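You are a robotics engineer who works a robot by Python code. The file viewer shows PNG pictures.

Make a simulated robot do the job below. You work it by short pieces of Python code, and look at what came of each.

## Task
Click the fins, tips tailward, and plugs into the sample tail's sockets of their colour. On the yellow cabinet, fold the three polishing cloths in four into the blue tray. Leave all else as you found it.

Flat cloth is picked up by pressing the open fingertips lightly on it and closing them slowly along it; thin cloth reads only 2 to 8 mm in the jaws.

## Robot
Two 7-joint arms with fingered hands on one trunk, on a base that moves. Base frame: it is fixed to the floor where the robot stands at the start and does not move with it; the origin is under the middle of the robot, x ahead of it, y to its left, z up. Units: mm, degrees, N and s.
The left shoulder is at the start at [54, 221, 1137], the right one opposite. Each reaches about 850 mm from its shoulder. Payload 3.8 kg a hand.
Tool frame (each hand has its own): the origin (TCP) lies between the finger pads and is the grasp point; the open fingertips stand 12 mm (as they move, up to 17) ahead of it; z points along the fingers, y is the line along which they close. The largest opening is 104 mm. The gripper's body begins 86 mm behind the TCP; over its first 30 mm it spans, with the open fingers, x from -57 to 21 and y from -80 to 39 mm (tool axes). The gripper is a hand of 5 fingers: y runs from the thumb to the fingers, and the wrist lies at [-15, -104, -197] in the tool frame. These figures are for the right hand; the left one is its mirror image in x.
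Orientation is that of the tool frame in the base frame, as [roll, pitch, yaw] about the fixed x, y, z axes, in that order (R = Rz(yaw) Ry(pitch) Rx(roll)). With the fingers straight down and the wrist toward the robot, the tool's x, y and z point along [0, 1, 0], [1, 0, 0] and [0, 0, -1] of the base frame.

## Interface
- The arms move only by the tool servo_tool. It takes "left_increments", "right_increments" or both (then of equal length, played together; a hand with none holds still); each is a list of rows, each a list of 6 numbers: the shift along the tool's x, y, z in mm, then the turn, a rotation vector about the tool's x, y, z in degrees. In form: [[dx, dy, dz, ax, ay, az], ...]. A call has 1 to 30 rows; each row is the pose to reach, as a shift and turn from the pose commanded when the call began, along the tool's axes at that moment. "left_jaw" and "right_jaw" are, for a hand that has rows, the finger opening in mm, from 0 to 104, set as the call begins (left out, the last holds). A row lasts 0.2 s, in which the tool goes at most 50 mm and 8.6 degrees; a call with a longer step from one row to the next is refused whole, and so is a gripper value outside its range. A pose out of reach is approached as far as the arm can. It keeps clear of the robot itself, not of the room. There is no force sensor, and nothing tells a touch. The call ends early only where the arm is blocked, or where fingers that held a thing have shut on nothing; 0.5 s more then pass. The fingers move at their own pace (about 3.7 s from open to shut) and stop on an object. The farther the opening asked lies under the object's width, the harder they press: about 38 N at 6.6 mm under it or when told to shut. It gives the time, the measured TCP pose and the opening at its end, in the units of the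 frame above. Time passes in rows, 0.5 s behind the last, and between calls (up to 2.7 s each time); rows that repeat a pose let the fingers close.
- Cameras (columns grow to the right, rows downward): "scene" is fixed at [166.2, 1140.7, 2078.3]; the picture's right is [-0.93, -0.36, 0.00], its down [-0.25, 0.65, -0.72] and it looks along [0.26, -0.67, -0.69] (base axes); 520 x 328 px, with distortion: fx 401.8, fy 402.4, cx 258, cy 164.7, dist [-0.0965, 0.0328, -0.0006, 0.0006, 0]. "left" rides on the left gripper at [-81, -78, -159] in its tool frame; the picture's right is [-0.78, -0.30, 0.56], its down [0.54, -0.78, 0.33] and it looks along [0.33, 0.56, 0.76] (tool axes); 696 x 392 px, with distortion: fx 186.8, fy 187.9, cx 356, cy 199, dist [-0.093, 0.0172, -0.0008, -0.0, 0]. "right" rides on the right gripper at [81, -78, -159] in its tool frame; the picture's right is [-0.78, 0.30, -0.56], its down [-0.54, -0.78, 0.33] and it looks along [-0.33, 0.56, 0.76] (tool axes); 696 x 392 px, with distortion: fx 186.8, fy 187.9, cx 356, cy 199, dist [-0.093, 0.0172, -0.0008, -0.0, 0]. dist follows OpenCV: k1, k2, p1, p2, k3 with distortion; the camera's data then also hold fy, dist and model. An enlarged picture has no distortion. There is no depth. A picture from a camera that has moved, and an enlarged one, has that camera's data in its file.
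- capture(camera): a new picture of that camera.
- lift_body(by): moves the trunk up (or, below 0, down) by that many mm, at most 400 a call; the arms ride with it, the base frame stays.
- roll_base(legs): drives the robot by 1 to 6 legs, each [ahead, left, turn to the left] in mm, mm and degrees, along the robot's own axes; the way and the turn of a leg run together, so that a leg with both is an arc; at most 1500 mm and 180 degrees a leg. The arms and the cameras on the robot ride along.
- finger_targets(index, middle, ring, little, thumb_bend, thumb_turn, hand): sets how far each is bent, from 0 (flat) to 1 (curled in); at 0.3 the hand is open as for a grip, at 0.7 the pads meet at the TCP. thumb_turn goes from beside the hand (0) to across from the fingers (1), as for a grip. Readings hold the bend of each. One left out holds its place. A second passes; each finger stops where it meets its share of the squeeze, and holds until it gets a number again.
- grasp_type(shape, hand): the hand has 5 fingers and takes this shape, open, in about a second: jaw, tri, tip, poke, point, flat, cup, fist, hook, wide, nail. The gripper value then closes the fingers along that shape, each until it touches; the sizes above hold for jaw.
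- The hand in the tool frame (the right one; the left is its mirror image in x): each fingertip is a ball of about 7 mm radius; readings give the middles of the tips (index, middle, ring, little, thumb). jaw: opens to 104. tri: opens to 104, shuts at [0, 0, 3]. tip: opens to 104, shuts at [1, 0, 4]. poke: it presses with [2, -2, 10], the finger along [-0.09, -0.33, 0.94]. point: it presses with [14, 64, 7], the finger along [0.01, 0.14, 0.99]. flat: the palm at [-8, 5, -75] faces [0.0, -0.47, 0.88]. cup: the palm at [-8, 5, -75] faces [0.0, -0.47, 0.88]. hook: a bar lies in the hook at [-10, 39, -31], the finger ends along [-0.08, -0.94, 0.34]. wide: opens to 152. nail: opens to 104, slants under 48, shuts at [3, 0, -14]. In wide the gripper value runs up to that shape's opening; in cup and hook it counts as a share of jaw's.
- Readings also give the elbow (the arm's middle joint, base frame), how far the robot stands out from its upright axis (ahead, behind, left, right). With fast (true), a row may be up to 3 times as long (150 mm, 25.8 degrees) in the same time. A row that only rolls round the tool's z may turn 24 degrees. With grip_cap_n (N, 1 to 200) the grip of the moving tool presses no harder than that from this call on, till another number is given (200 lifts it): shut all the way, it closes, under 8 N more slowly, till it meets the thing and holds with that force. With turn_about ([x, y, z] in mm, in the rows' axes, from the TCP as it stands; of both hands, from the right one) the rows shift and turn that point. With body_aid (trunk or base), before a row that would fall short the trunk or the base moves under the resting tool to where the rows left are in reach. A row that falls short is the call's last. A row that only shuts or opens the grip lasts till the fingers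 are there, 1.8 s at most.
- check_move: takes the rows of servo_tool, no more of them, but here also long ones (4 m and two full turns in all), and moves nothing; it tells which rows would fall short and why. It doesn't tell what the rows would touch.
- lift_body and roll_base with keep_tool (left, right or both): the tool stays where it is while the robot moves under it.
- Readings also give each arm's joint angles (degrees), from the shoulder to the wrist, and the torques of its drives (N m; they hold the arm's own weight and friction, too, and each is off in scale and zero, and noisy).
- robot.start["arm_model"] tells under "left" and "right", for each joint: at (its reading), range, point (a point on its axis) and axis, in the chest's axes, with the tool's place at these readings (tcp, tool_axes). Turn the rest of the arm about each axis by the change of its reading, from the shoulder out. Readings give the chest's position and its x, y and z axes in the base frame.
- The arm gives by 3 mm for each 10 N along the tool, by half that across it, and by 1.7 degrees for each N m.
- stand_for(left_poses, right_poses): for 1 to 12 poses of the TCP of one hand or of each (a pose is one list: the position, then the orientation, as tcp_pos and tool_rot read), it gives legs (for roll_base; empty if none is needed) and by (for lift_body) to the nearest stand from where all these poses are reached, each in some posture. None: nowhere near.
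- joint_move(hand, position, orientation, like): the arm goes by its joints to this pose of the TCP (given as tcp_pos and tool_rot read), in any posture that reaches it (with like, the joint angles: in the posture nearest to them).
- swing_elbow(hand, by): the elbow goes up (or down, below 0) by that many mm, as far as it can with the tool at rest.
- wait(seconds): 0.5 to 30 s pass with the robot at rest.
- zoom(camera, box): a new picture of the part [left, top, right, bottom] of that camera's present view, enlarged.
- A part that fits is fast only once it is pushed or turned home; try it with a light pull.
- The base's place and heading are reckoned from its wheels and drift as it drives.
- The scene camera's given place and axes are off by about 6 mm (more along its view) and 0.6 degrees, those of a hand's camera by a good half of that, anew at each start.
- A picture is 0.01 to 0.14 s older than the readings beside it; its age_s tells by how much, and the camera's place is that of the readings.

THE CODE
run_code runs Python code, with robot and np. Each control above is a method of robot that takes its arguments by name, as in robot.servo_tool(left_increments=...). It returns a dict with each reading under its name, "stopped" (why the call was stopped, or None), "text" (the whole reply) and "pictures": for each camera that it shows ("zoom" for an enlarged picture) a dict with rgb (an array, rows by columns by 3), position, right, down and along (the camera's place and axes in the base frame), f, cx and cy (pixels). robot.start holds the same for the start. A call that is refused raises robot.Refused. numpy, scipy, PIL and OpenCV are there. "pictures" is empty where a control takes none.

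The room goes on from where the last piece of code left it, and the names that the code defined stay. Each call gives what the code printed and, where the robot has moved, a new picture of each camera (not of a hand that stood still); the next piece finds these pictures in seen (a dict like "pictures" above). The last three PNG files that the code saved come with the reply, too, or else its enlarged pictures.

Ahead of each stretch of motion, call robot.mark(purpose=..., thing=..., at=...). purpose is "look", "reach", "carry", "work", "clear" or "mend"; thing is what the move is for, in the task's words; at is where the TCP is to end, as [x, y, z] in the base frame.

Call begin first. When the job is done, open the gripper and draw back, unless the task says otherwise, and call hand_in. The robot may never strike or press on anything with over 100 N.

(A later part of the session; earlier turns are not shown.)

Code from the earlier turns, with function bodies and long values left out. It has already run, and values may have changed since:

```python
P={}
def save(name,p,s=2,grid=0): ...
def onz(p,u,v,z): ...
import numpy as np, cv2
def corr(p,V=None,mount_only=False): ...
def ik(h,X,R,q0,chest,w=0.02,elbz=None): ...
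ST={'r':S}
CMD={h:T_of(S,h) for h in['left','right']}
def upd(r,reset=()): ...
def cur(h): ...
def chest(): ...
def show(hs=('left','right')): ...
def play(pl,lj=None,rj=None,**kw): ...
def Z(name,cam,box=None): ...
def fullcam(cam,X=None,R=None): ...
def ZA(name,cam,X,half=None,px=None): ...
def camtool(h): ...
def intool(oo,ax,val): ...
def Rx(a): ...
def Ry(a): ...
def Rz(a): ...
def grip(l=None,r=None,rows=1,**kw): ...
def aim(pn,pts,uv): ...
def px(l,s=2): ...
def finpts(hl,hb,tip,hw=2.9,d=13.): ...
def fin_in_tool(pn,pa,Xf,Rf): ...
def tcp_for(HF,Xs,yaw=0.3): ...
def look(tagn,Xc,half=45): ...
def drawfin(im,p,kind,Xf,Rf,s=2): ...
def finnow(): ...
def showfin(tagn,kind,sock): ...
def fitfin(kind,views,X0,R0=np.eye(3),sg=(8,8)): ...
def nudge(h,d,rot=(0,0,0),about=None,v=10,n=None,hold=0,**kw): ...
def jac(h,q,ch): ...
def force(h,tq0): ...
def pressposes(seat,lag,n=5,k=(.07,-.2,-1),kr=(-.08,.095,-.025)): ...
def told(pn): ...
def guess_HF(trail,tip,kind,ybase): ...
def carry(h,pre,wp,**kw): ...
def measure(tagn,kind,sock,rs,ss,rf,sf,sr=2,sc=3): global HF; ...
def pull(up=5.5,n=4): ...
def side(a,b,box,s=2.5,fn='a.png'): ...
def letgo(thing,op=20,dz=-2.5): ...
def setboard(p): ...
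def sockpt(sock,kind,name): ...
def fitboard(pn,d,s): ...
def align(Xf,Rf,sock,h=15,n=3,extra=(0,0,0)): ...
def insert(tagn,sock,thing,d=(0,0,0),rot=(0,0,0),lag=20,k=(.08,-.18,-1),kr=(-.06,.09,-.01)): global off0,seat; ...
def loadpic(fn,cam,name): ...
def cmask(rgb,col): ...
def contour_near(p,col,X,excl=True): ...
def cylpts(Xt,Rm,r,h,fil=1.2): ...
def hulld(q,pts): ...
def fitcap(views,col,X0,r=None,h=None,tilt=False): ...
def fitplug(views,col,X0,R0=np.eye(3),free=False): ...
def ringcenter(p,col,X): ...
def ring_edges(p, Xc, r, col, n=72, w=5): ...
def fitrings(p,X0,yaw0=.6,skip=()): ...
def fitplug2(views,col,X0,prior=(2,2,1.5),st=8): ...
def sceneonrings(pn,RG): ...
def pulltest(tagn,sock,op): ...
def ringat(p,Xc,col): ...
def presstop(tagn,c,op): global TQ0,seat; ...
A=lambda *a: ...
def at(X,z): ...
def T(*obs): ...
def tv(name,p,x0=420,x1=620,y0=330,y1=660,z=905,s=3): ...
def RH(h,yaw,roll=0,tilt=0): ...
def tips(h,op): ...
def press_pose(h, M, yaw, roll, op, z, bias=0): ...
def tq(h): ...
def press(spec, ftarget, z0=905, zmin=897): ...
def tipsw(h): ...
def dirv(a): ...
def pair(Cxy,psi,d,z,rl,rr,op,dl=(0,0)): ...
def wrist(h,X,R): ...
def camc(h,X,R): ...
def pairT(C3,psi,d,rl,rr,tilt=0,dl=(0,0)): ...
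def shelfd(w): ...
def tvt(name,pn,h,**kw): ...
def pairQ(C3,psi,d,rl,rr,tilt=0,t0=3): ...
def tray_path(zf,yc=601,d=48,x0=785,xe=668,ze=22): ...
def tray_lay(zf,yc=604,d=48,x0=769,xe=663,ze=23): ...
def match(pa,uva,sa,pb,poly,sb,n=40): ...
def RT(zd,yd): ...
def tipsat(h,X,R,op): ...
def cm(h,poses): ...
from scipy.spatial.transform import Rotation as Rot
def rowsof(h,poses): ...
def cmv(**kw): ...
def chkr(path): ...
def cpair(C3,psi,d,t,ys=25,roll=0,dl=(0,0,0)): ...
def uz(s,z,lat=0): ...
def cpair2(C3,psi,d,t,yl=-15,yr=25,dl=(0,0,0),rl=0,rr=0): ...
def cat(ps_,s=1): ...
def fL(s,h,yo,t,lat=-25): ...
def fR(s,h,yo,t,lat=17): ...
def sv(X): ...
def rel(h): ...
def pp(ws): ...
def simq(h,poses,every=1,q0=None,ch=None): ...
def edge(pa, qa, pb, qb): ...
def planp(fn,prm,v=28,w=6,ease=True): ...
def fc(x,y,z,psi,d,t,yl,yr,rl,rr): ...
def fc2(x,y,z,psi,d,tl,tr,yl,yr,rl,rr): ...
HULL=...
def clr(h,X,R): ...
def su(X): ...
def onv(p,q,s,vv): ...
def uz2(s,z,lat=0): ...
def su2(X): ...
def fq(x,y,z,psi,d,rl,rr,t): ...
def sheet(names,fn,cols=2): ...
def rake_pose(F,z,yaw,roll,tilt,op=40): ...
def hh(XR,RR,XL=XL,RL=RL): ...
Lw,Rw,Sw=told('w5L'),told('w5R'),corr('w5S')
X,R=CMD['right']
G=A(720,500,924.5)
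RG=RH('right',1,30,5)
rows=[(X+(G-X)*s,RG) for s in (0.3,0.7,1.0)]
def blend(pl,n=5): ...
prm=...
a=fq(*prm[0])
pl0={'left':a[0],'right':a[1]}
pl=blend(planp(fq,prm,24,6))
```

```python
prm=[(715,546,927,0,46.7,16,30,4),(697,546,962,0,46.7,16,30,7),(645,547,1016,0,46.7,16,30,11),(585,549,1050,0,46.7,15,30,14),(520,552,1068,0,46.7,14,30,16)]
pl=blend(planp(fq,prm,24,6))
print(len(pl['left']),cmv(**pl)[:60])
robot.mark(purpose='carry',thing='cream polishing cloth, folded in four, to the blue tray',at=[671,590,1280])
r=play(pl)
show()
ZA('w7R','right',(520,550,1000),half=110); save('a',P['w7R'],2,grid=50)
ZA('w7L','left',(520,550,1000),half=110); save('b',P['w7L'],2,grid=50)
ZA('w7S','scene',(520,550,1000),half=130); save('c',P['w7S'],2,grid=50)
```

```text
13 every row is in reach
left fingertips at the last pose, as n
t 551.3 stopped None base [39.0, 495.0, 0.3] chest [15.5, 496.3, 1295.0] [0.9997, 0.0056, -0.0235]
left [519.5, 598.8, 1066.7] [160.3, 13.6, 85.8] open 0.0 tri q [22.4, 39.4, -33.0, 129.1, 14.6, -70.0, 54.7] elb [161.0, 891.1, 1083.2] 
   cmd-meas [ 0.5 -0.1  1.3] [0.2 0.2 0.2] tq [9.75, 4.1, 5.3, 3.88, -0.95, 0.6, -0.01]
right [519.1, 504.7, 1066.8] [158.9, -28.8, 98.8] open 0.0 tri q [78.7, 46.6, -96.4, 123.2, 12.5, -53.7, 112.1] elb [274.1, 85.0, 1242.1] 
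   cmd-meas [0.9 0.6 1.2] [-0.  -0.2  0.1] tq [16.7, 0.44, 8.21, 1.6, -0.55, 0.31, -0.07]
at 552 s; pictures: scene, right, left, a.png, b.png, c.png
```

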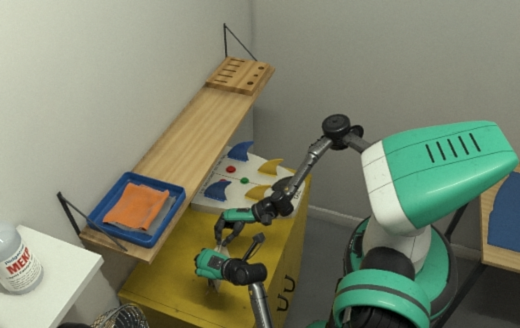

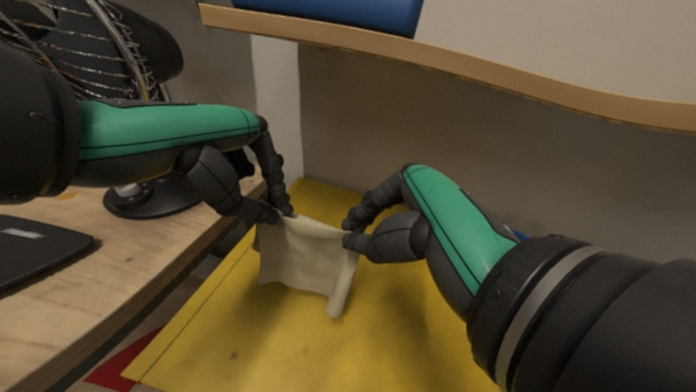

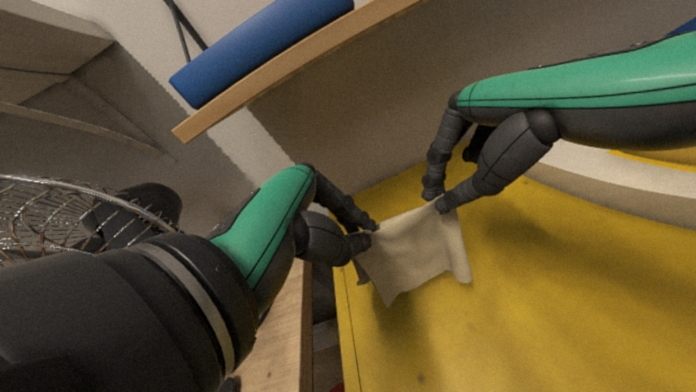

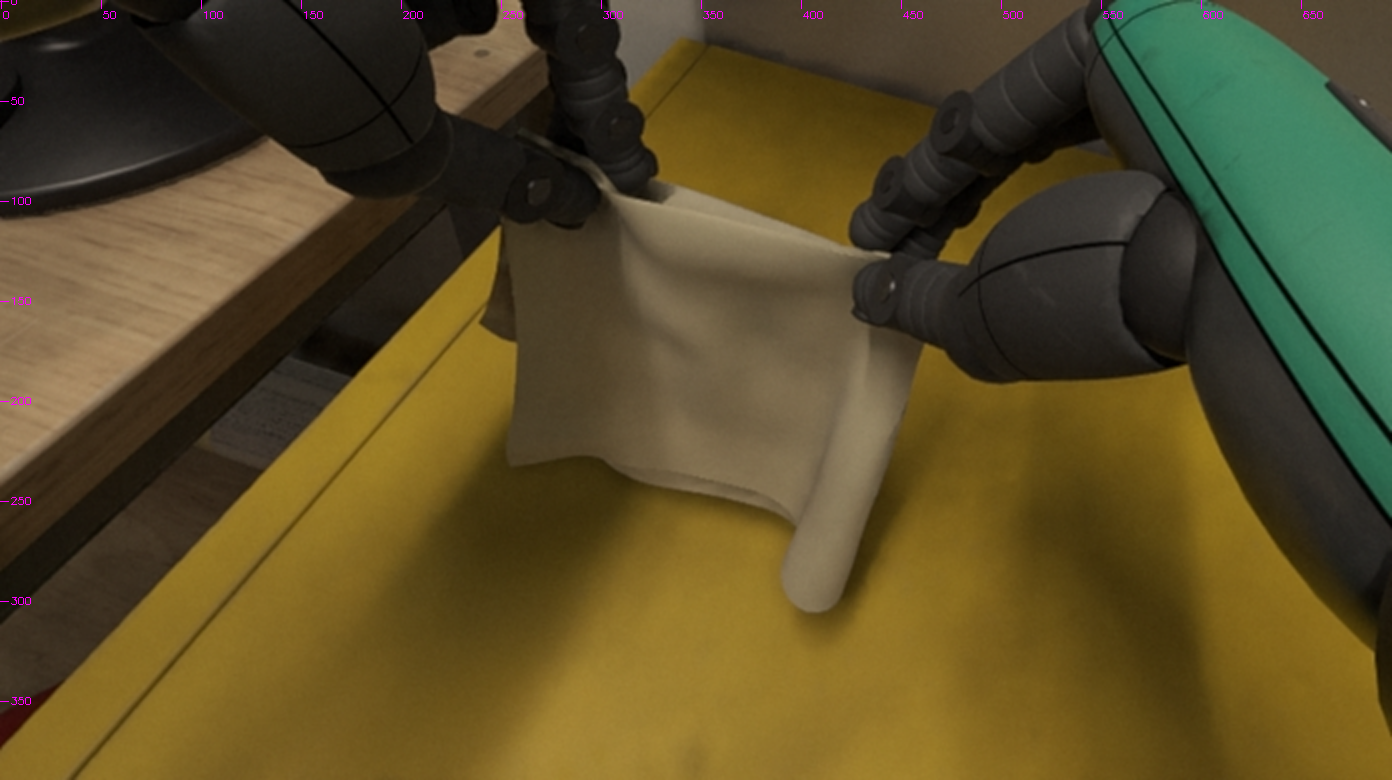

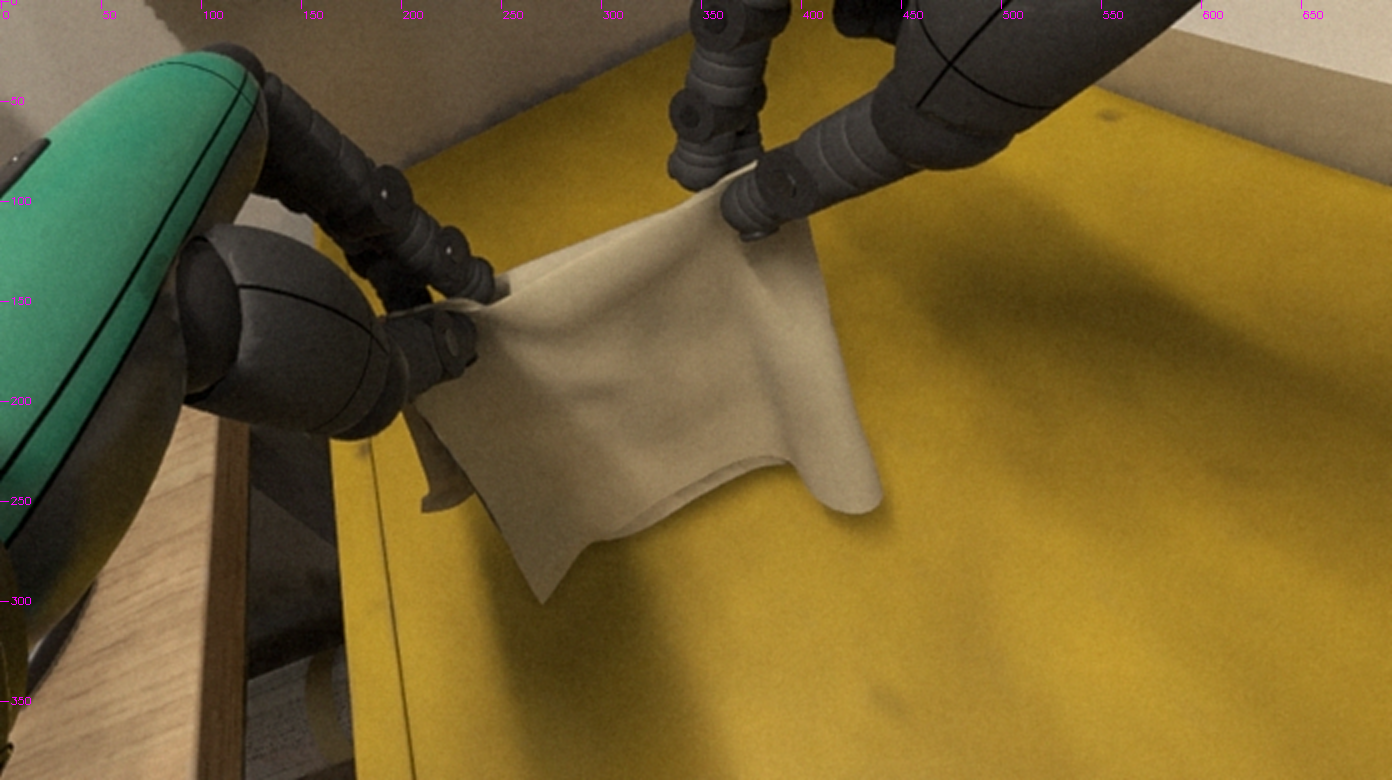

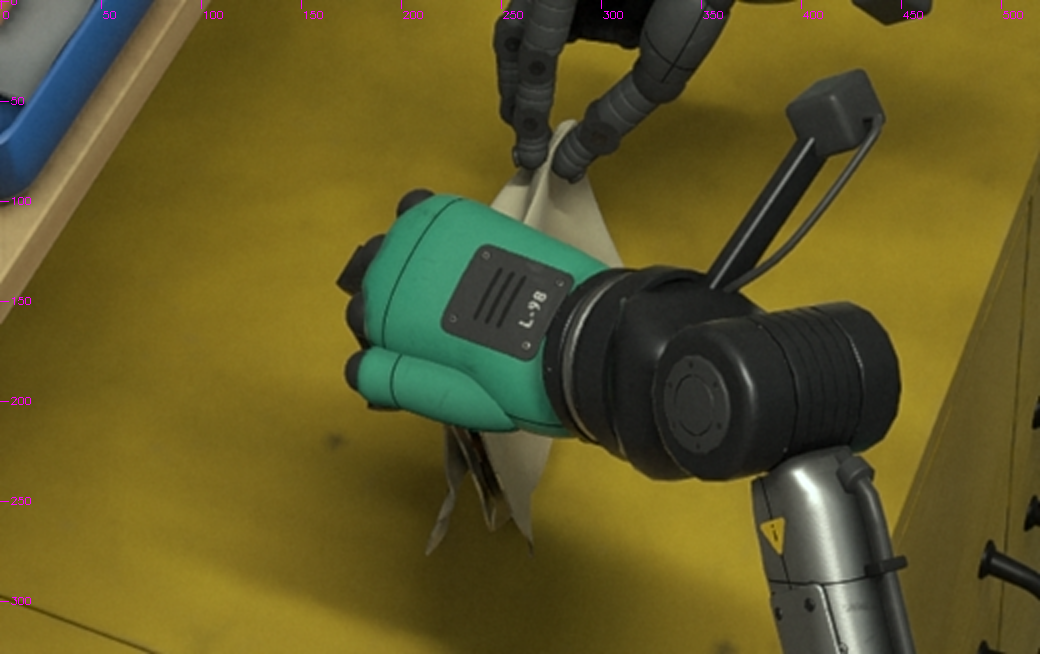

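```python
L7,R7,S7=told('w7L'),told('w7R'),corr('w7S')
print('TCP L',P['w7L']['TX'],'R',P['w7R']['TX'])
print('near outer',T((L7,(542,602),2),(R7,(508,464),2),(S7,(533,552),2)),T((L7,(542,602),2),(S7,(533,552),2)),T((R7,(508,464),2),(S7,(533,552),2)))
print('far outer',T((L7,(422,512),2),(S7,(428,556),2)),T((R7,(481,322),2),(S7,(428,556),2)))
print('tube',T((L7,(858,513),2),(R7,(815,611),2)),'tube notch',T((L7,(790,462),2),(R7,(797,527),2)))
print('tube right edge',T((L7,(883,495),2),(R7,(842,590),2)))
print('near outer LR',T((L7,(542,602),2),(R7,(508,464),2)))
ZA('w7T','scene',(715,597,1250),half=130); save('a',P['w7T'],2,grid=50)
tv('b.png',corr('w7T'),600,840,480,720,1253,4)
ZA('w7S2','scene',(520,570,980),half=70); save('c',P['w7S2'],2,grid=50)
```

```text
TCP L [ 519.5  598.8 1066.7] R [ 519.1  504.7 1066.8]
near outer (array([490.1, 617.2, 946.1]), [3.0, 2.1, 1.1]) (array([488.2, 618.6, 950.5]), [1.4, 1.4]) (array([491.3, 615.6, 944.8]), [0.0, 0.0])
far outer (array([519.4, 646.2, 976.1]), [1.1, 1.1]) (array([522.1, 643.4, 970.9]), [0.1, 0.1])
tube (array([501.5, 502.6, 881.7]), [1.1, 1.1]) tube notch (array([516.8, 518.1, 909.5]), [0.6, 0.6])
tube right edge (array([500.6, 494.9, 902. ]), [2.3, 2.3])
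near outer LR (array([498.3, 625. , 923.1]), [1.1, 1.1])
at 552 s; pictures: a.png, b.png, c.png
```

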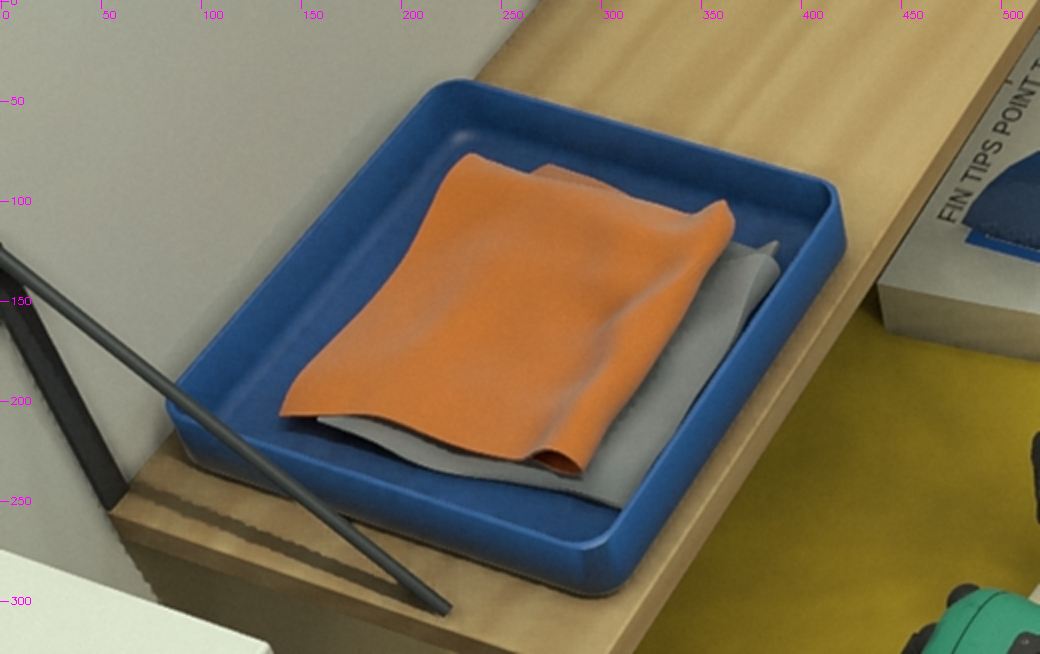

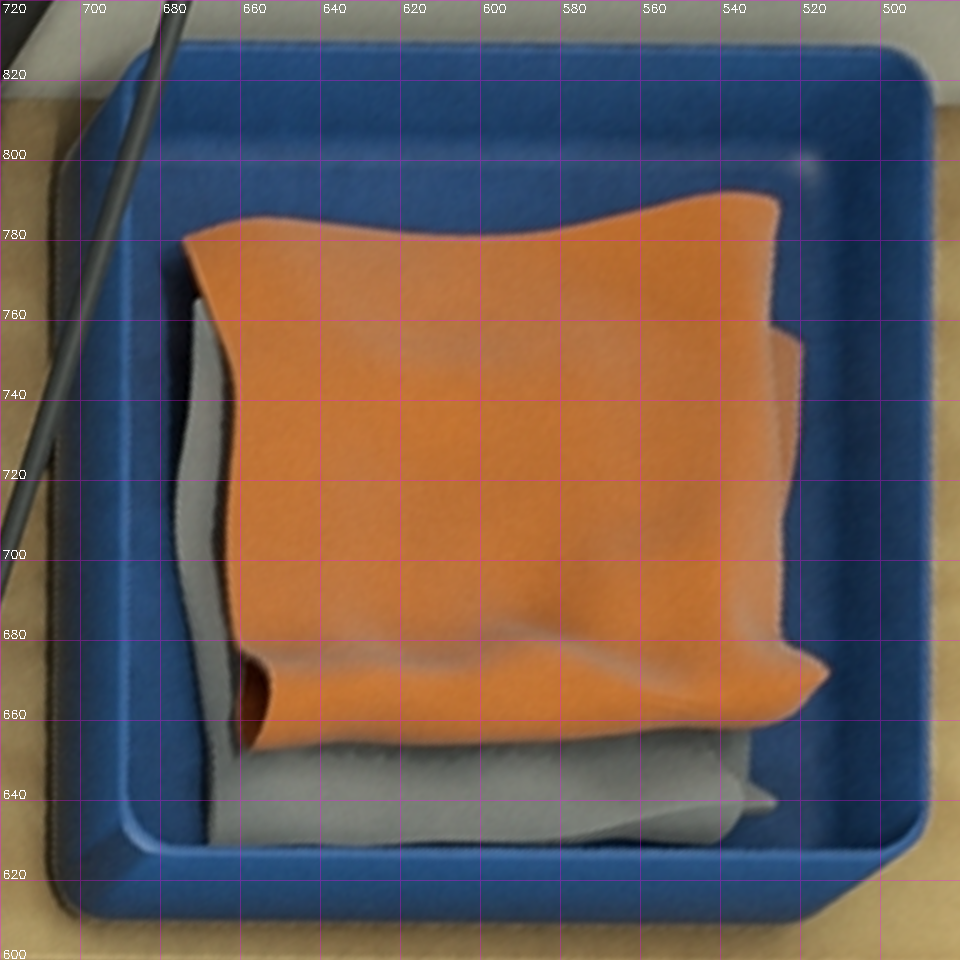

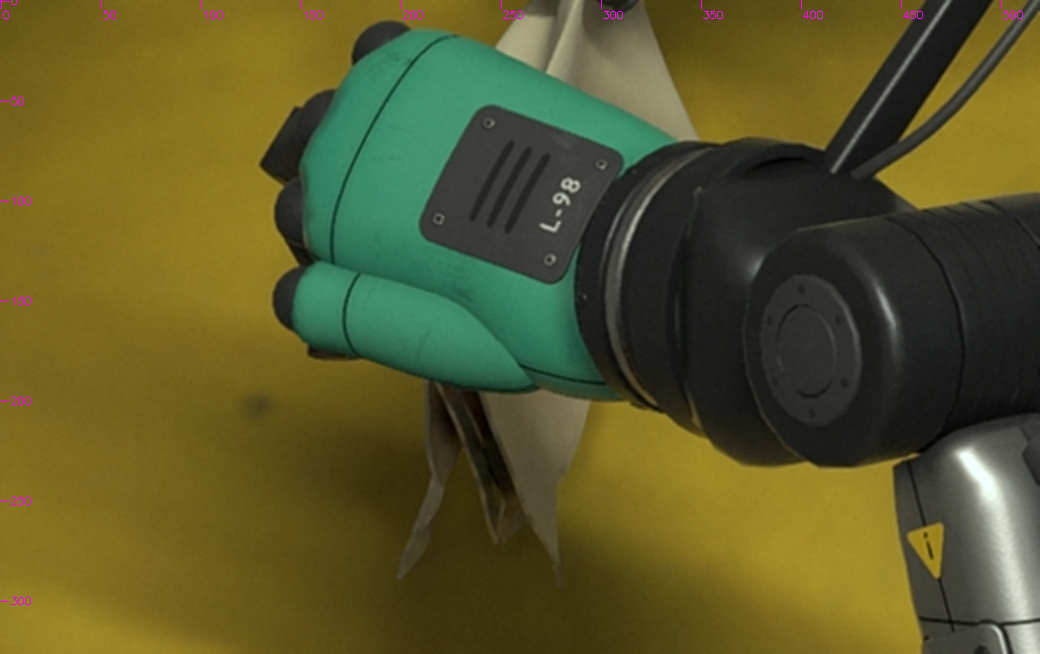

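```python
names=[n for n,p in P.items() if 'TX' in p and p['TX'] is not None and p['TX'][2]>1240 and p['TX'][1]>450 and p['TX'][0]>600]
for n in names: print(n,P[n]['cam'],P[n]['TX'].round())
ch=chest()
print(type(ch),ch)
am=robot.start['arm_model']
for h in ('left','right'): print(h,[j['range'] for j in (am[h]['joints'] if 'joints' in am[h] else am[h])] if True else '')
```

```text
n3r right [ 776.  538. 1393.]
o1r right [ 646.  534. 1335.]
trl left [ 645.  637. 1335.]
trr right [ 646.  534. 1335.]
o1l left [ 645.  637. 1335.]
n3l left [ 775.  637. 1394.]
n4l left [ 672.  637. 1270.]
n4r right [ 672.  538. 1270.]
n5l left [ 636.  639. 1341.]
n5r right [ 637.  538. 1341.]
<class 'tuple'> (array([  15.5,  496.3, 1295. ]), array([[ 1.  , -0.01,  0.02],
       [ 0.01,  1.  ,  0.  ],
       [-0.02,  0.  ,  1.  ]]))
Traceback (most recent call last):
  File "code263", line 6, in <module>
    for h in ('left','right'): print(h,[j['range'] for j in (am[h]['joints'] if 'joints' in am[h] else am[h])] if True else '')
                                        ~^^^^^^^^^
TypeError: string indices must be integers, not 'str'
at 552 s; pictures: none, as the robot has not moved
```

```python
sheet(['n3l','n3r','n3s','n4l','n4r','n4s'],'a.png')
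save('b',P['n3s'],2);save('c',P['n3l'],2)
ch2=(chest()[0]+A(0,0,85),chest()[1])
for t in (27,34,40,46):
    a=fq(788,586,1405,0,46.7,14,30,t)
    for h,(X,R) in zip(('left','right'),a):
        q=np.array(ST['r'][h+'_joint angles'])
        X0,R0=cur(h);X0=X0+A(0,0,85)
        for s in np.linspace(0,1,12)[1:]:
            Ri=Rot.from_rotvec(Rot.from_matrix(R@R0.T).as_rotvec()*s).as_matrix()@R0
            q,e,pts=ik(h,X0+(X-X0)*s,Ri,q,ch2)
        print(t,h,q.round(),round(e,1),'wr',wrist(h,X,R).round(),'elb',pts[3].round(),'cam',camc(h,X,R).round(),'xmax',round(max((X+R@A((1 if h=='left' else -1)*p[0],p[1],p[2]))[0]+r for p,r in HULL)))
```

```text
27 left [ 79.  15. -32.  60.  32. -58.  24.] 0.0 wr [ 604.  694. 1515.] elb [ 338.  780. 1340.] cam [ 624.  590. 1526.] xmax 816
27 right [102.  11. -88.  48.  66. -31.  57.] 0.0 wr [ 614.  431. 1494.] elb [ 344.  252. 1434.] cam [ 621.  530. 1530.] xmax 824
34 left [ 74.  18. -32.  67.  29. -52.  27.] 0.0 wr [ 592.  694. 1492.] elb [ 331.  793. 1317.] cam [ 610.  590. 1505.] xmax 813
34 right [102.  14. -93.  55.  51. -25.  74.] 0.0 wr [ 605.  431. 1472.] elb [ 342.  235. 1434.] cam [ 608.  530. 1508.] xmax 821
40 left [ 70.  20. -33.  72.  25. -46.  29.] 0.0 wr [ 584.  694. 1471.] elb [ 324.  802. 1300.] cam [ 601.  590. 1485.] xmax 813
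40 right [100.  16. -93.  59.  32. -23.  88.] 0.0 wr [ 599.  431. 1453.] elb [ 342.  226. 1424.] cam [ 598.  530. 1489.] xmax 822
46 left [ 67.  21. -33.  75.  20. -40.  33.] 0.0 wr [ 578.  694. 1449.] elb [ 316.  809. 1285.] cam [ 593.  590. 1465.] xmax 813
46 right [ 96.  17. -89.  62.  14. -23.  99.] 0.0 wr [ 595.  431. 1433.] elb [ 343.  219. 1405.] cam [ 590.  530. 1469.] xmax 823
at 552 s; pictures: a.png, b.png, c.png
```

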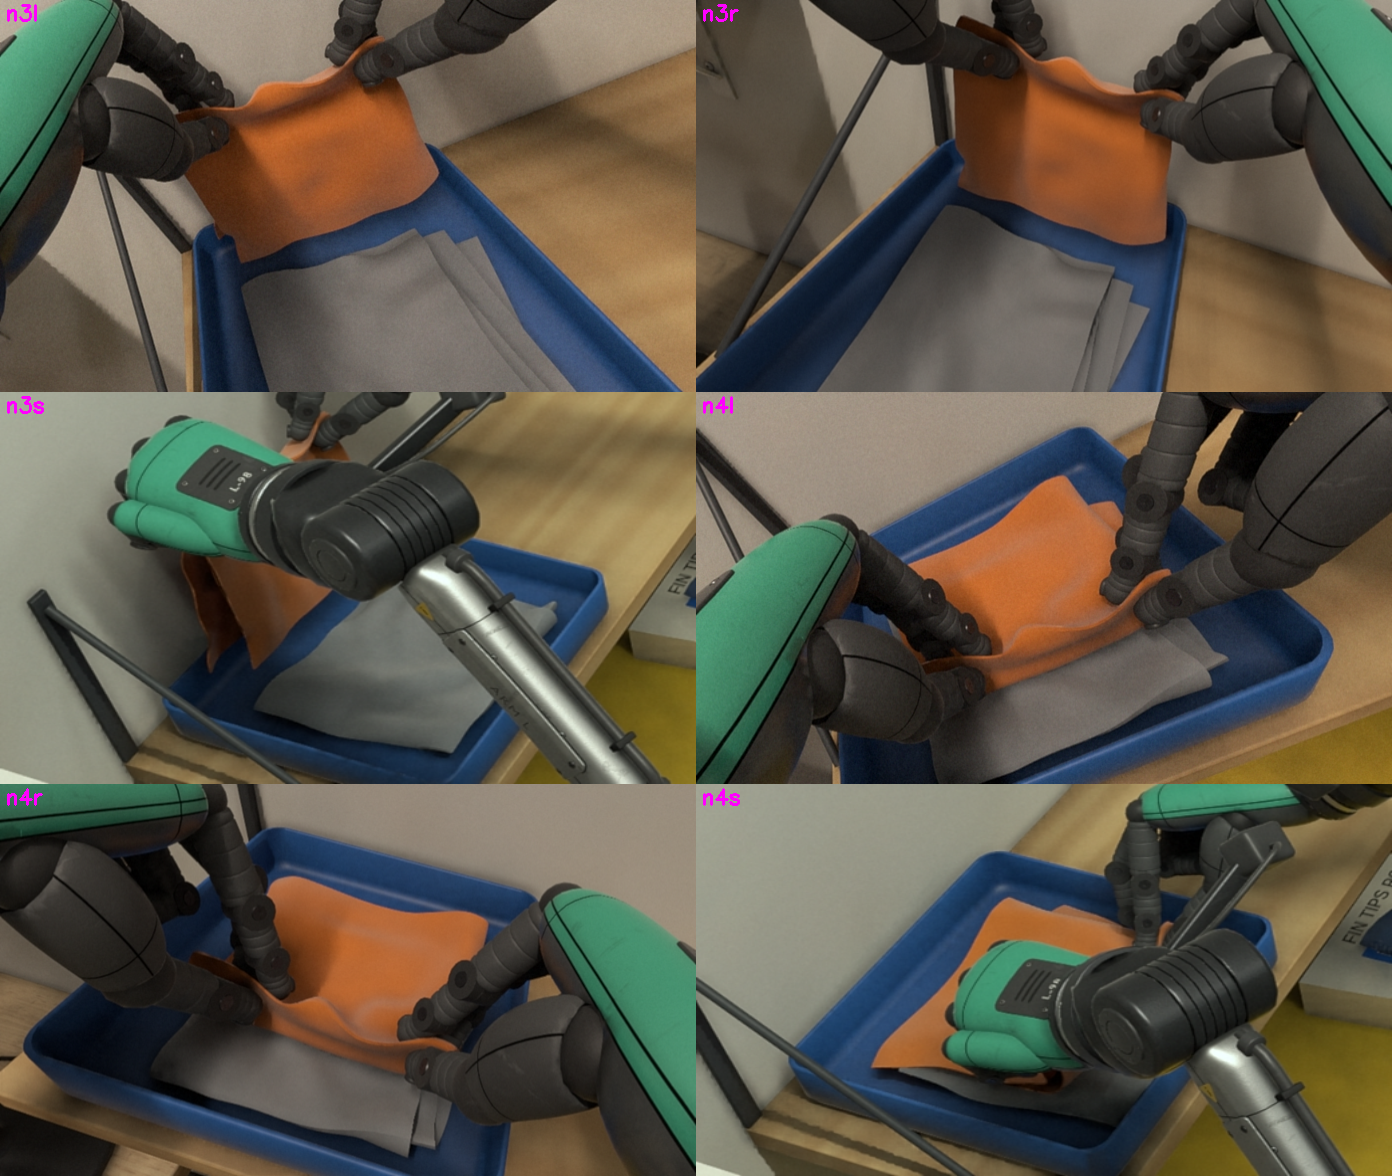

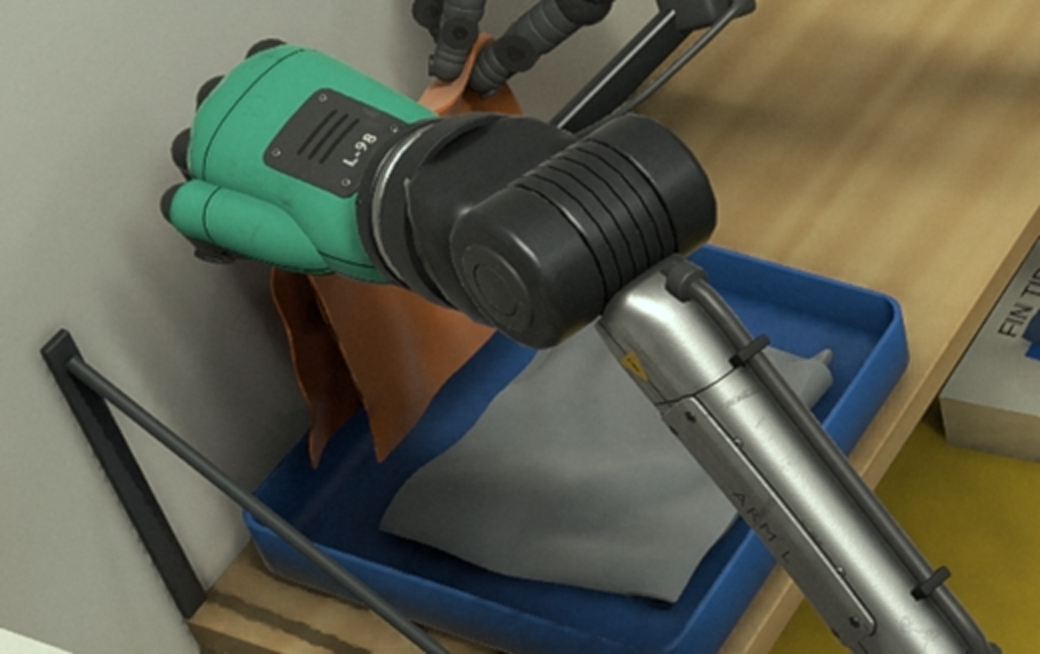

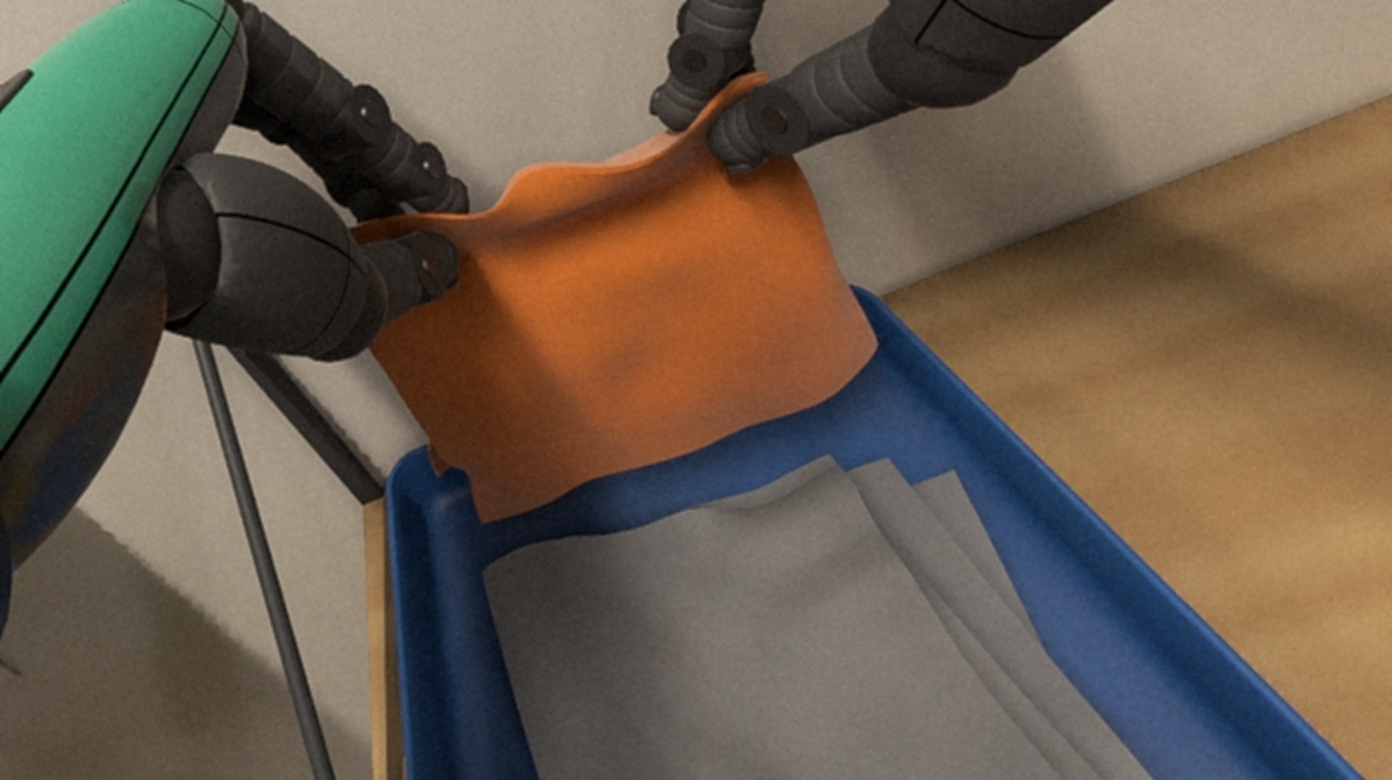

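```python
print(clr('left',CMD['left'][0]+A(0,0,85),CMD['left'][1]),clr('right',CMD['right'][0]+A(0,0,85),CMD['right'][1]))
r=robot.lift_body(by=85);upd(r,['left','right']);print(r['stopped']);show()
XLc,XRc=CMD['left'][0],CMD['right'][0];c=(XLc+XRc)/2
prm=[(c[0],c[1],c[2],0,46.7,14,30,16),(515,568,1262,0,46.7,14,30,20),(530,582,1400,0,46.7,14,30,24),(612,586,1436,0,46.7,14,30,29),(738,586,1434,0,46.7,14,30,35),(778,586,1418,0,46.7,14,30,38)]
a=fq(*prm[0]);pl0={'left':a[0],'right':a[1]}
pl=blend(planp(fq,prm,28,6))
txt=cmv(**pl);print(len(pl['left']),txt[:200])
cl=[(clr('left',*l),clr('right',*r_)) for l,r_ in zip(pl['left'],pl['right'])];print(cl)
simq('right',pl['right'],3);simq('left',pl['left'],4)
if txt.startswith('every') and min(map(min,cl))>25 and not r['stopped']:
    r=play(pl);show()
    ZA('w8R','right',(770,590,1320),half=120); save('a',P['w8R'],2,grid=50)
    ZA('w8L','left',(770,590,1320),half=120); save('b',P['w8L'],2,grid=50)
    ZA('w8S','scene',(760,600,1300),half=130); save('c',P['w8S'],2,grid=50)
```

```text
55 54
None
t 553.3 stopped None base [38.9, 495.0, 0.3] chest [8.3, 496.2, 1380.2] [1.0, 0.0056, -0.0001]
left [519.8, 598.8, 1150.5] [160.3, 13.4, 85.7] open 0.0 tri q [14.2, 27.2, -24.0, 127.4, 11.4, -71.9, 41.5] elb [137.9, 841.0, 1130.1] 
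   cmd-meas [0. 0. 0.] [0. 0. 0.] tq [9.42, 3.1, 4.06, 5.4, -0.63, 0.69, 0.05]
right [518.6, 504.6, 1151.4] [158.9, -28.5, 98.8] open 0.0 tri q [34.5, 36.4, -51.9, 121.8, 12.0, -59.7, 76.1] elb [206.9, 122.1, 1185.9] 
   cmd-meas [0. 0. 0.] [0. 0. 0.] tq [14.81, 0.73, 6.59, 4.85, -0.4, 0.62, 0.03]
21 every row is in reach
left fingertips at the last pose, as now bent (base frame): [[780.0, 623.0, 1418.0], [786.0, 642.0, 1420.0], [737.0, 673.0, 1460.0], [734.0, 686.0, 1460.0], [773.0, 633.0, 1410.0
[(56, 54), (54, 52), (56, 51), (66, 54), (69, 61), (80, 69), (96, 83), (116, 102), (137, 123), (159, 145), (176, 162), (184, 171), (192, 179), (195, 182), (195, 183), (195, 183), (195, 183), (195, 183), (192, 181), (184, 173), (180, 168)]
r [ 518.  506. 1161.] [ 35.  36. -52. 122.  12. -61.  76.] 0.0 elb [ 209.  123. 1187.] wr [ 364.  398. 1281.]
r [ 515.  517. 1233.] [ 42.  33. -49. 126.  16. -69.  75.] 0.0 elb [ 237.  136. 1203.] wr [ 356.  409. 1345.]
r [ 517.  527. 1313.] [ 52.  28. -46. 126.  22. -78.  73.] 0.0 elb [ 274.  158. 1232.] wr [ 353.  418. 1419.]
r [ 527.  534. 1392.] [ 63.  22. -43. 120.  28. -84.  70.] 0.0 elb [ 307.  184. 1274.] wr [ 360.  426. 1491.]
r [ 591.  539. 1433.] [ 69.  19. -43. 106.  28. -76.  63.] 0.0 elb [ 322.  202. 1301.] wr [ 417.  430. 1520.]
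r [ 672.  539. 1436.] [ 72.  15. -44.  89.  27. -61.  57.] 0.0 elb [ 330.  221. 1314.] wr [ 491.  431. 1510.]
r [ 752.  539. 1431.] [ 77.   9. -45.  67.  28. -45.  49.] 0.0 elb [ 338.  252. 1335.] wr [ 566.  431. 1492.]
r [ 778.  539. 1418.] [ 78.   7. -46.  58.  28. -38.  46.] 0.0 elb [ 340.  264. 1338.] wr [ 591.  431. 1472.]
l [ 519.  600. 1160.] [ 15.  27. -24. 128.  12. -73.  41.] 0.0 elb [ 140.  841. 1131.] wr [ 358.  662. 1302.]
l [ 515.  614. 1259.] [ 26.  27. -19. 133.  19. -86.  40.] 0.0 elb [ 188.  841. 1155.] wr [ 346.  675. 1392.]
l [ 522.  625. 1366.] [ 44.  24. -16. 129.  26. -98.  38.] 0.0 elb [ 256.  829. 1207.] wr [ 347.  686. 1490.]
l [ 591.  632. 1433.] [ 57.  21. -17. 113.  26. -91.  33.] 0.0 elb [ 294.  815. 1256.] wr [ 405.  693. 1541.]
l [ 698.  633. 1435.] [ 63.  17. -20.  90.  23. -71.  26.] 0.0 elb [ 311.  793. 1278.] wr [ 504.  694. 1526.]
l [ 778.  633. 1418.] [ 67.  13. -22.  71.  22. -53.  21.] 0.0 elb [ 322.  772. 1295.] wr [ 576.  694. 1491.]
t 558.5 stopped None base [39.0, 495.0, 0.3] chest [8.7, 496.0, 1379.7] [1.0, 0.0056, -0.0004]
left [778.4, 632.9, 1418.5] [138.4, 11.1, 81.3] open 0.0 tri q [67.5, 12.0, -21.1, 70.5, 21.4, -53.1, 19.9] elb [322.9, 769.0, 1295.2] 
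   cmd-meas [-0.4 -0.2 -0.5] [ 0.1 -0.3  0. ] tq [17.49, 1.44, 3.37, 5.21, -0.36, 0.98, 0.1]
right [779.0, 538.9, 1419.4] [134.7, -23.5, 109.8] open 0.0 tri q [77.2, 6.1, -44.0, 58.3, 27.9, -37.6, 44.8] elb [339.9, 267.0, 1335.9] 
   cmd-meas [-1.   0.4 -1.4] [-0.4  0.1 -0.1] tq [24.07, -0.45, 5.29, 4.92, -0.18, 0.93, 0.06]
at 559 s; pictures: scene, right, left, a.png, b.png, c.png
```

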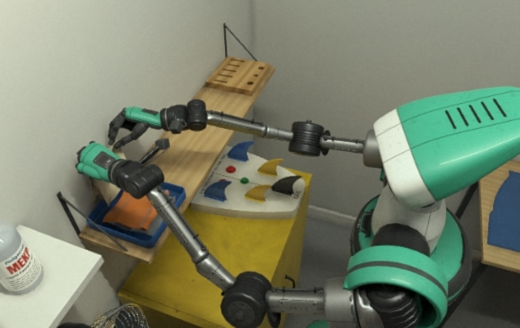

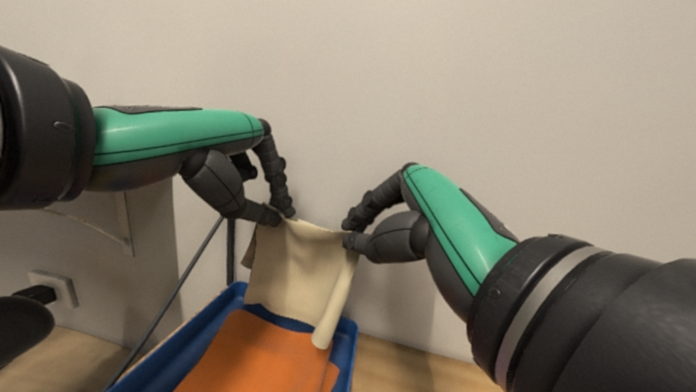

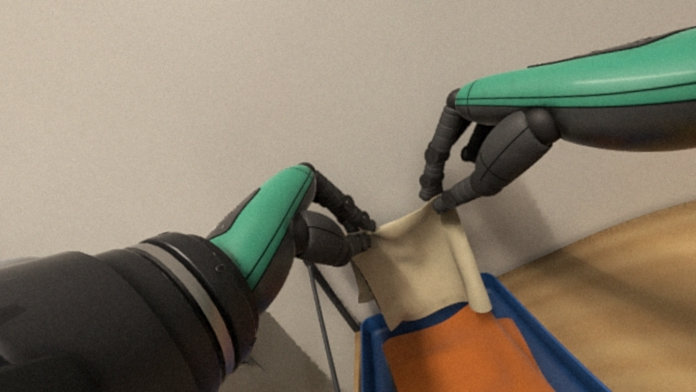

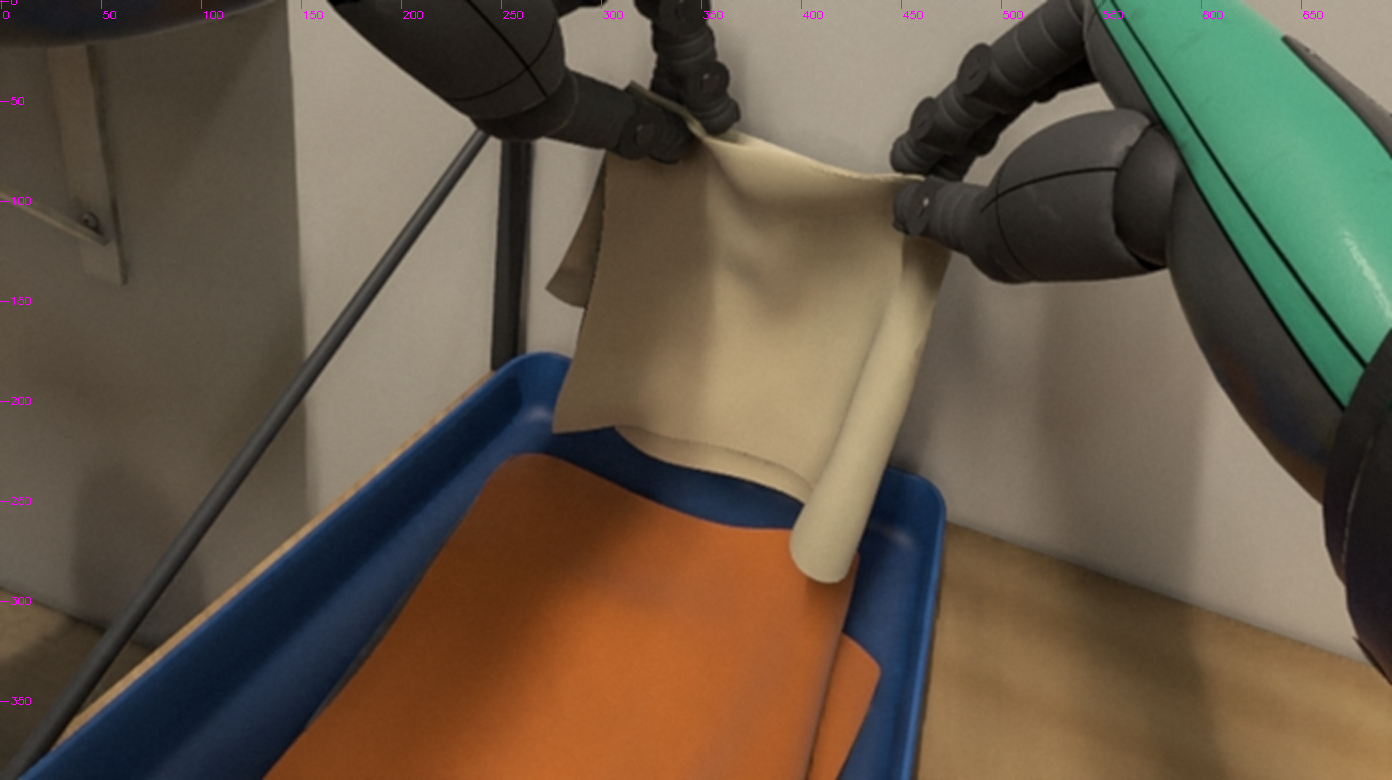

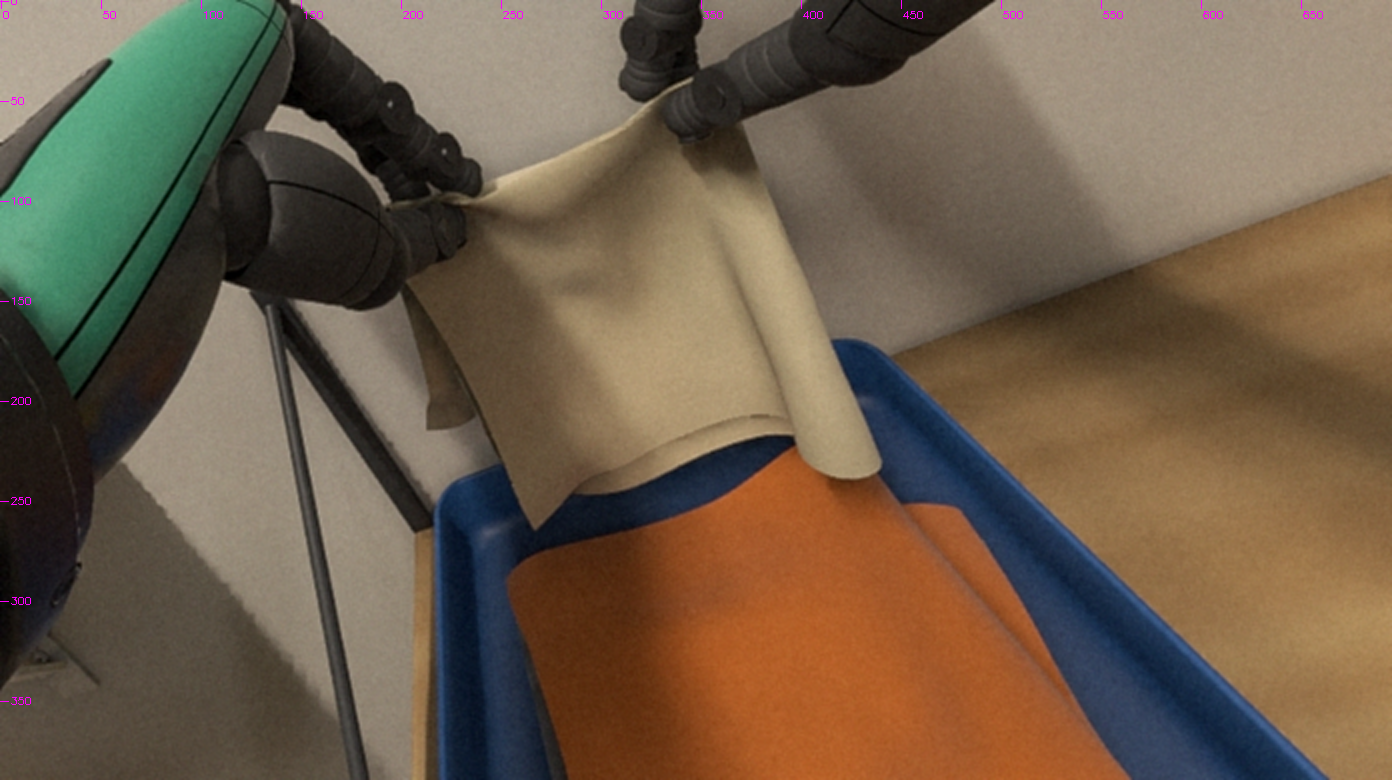

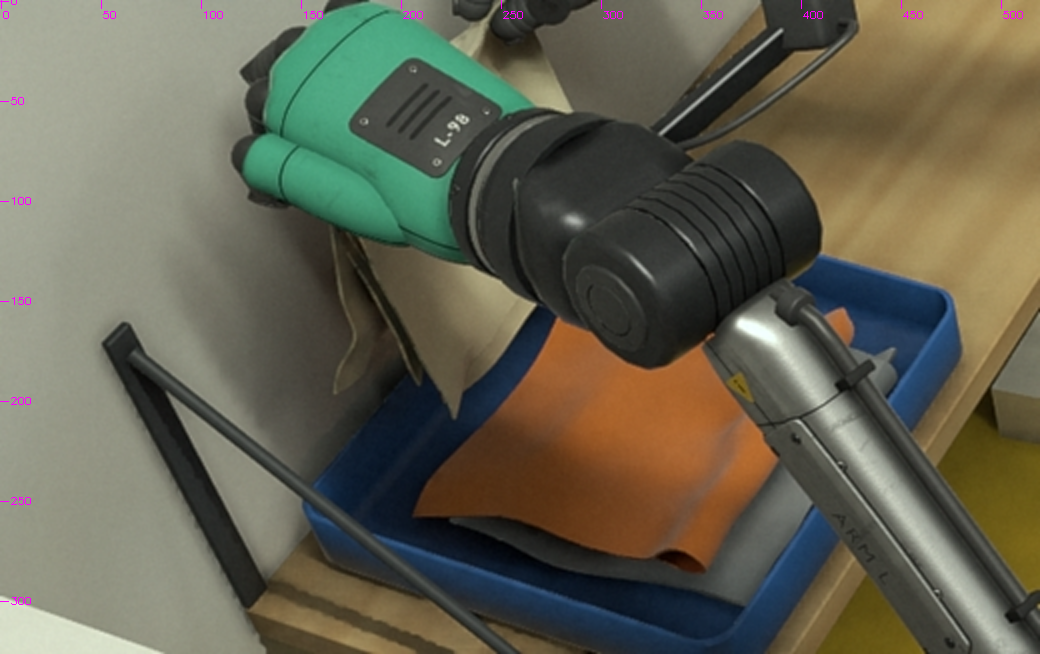

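```python
L8,R8,S8=told('w8L'),told('w8R'),corr('w8S')
print('near outer',T((R8,(553,432),2),(S8,(456,419),2)),T((L8,(536,530),2),(S8,(456,419),2)),'LR',T((L8,(536,530),2),(R8,(553,432),2)))
print('far outer',T((R8,(546,290),2),(S8,(334,393),2)),T((L8,(426,430),2),(S8,(334,393),2)))
print('tube bottom LR',T((L8,(852,478),2),(R8,(828,582),2)),'tube right',T((L8,(882,462),2),(R8,(850,565),2)),'notch',T((L8,(795,436),2),(R8,(806,502),2)))
print('orange lower corner LR',T((L8,(958,506),2),(R8,(881,668),2)), 'onz',onz(R8,*px((881,668)),1247))
print('orange far left',T((L8,(508,578),2),(S8,(413,516),2)),T((R8,(500,462),2),(S8,(413,516),2)))
for z in (1260,1270,1280,1290): print(z,onz(R8,*px((828,582)),z),onz(R8,*px((806,502)),z),onz(R8,*px((700,470)),z),onz(R8,*px((700,443)),z))
```

```text
near outer (array([ 765.8,  647.7, 1289.3]), [0.9, 0.9]) (array([ 758.4,  653.4, 1298.1]), [1.6, 1.6]) LR (array([ 789.6,  666. , 1254.6]), [0.6, 0.6])
far outer (array([ 791.8,  674.6, 1323.7]), [1.6, 1.6]) (array([ 784.3,  680. , 1331.6]), [2.4, 2.4])
tube bottom LR (array([ 791.4,  538.4, 1223.2]), [1.2, 1.2]) tube right (array([ 775. ,  531.9, 1255.3]), [3.8, 3.8]) notch (array([ 783.3,  554.9, 1268.6]), [2.9, 2.9])
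orange lower corner LR (array([ 780.8,  508.1, 1205.4]), [0.5, 0.5]) onz [ 756.9  511.5 1247. ]
orange far left (array([ 772.2,  679.3, 1260.8]), [1.7, 1.7]) (array([ 776.2,  675.6, 1254. ]), [2.6, 2.6])
1260 [ 768.3  537.6 1260. ] [ 793.6  555.7 1260. ] [ 791.6  601.2 1260. ] [ 802.6  607.4 1260. ]
1270 [ 761.6  537.4 1270. ] [ 785.8  554.7 1270. ] [ 784.   598.3 1270. ] [ 794.5  604.3 1270. ]
1280 [ 754.9  537.1 1280. ] [ 778.1  553.7 1280. ] [ 776.3  595.5 1280. ] [ 786.4  601.2 1280. ]
1290 [ 748.3  536.9 1290. ] [ 770.4  552.8 1290. ] [ 768.7  592.6 1290. ] [ 778.3  598.1 1290. ]
at 559 s; pictures: none, as the robot has not moved
```

```python
prm=[(778,586,1418,0,46.7,14,30,38),(775,587,1408,0,46.7,14,30,39),(764,588,1395,0,46.7,14,30,39),(748,588,1374,0,46.7,14,30,37)]
pl=planp(fq,prm,12,5)
print(len(pl['left']))
robot.mark(purpose='carry',thing='cream polishing cloth, folded in four, into the blue tray',at=[665,588,1282])
r=play(pl);show()
ZA('w9R','right',(750,590,1290),half=110); save('a',P['w9R'],2,grid=50)
ZA('w9L','left',(750,590,1290),half=110); save('b',P['w9L'],2,grid=50)
ZA('w9S','scene',(750,620,1280),half=100); save('c',P['w9S'],2,grid=50)
```

```text
7
t 560.9 stopped None base [39.0, 495.0, 0.3] chest [8.9, 496.1, 1379.8] [1.0, 0.0056, -0.0006]
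left [749.1, 635.5, 1374.5] [139.2, 11.2, 81.6] open 0.0 tri q [57.5, 14.9, -20.4, 82.5, 19.4, -55.1, 23.0] elb [301.8, 784.1, 1250.1] 
   cmd-meas [-1.1 -0.8 -0.5] [ 0.1 -0.  -0.1] tq [17.19, 0.9, 3.35, 4.75, -0.17, 0.92, -0.02]
right [748.7, 541.6, 1375.3] [135.8, -24.0, 109.3] open 0.0 tri q [68.8, 10.5, -45.1, 71.7, 21.1, -41.1, 52.4] elb [328.8, 244.0, 1294.0] 
   cmd-meas [-0.7 -0.3 -1.3] [-0.5 -0.  -0.1] tq [23.37, -0.11, 5.89, 4.36, -0.11, 0.97, -0.04]
at 562 s; pictures: scene, right, left, a.png, b.png, c.png
```

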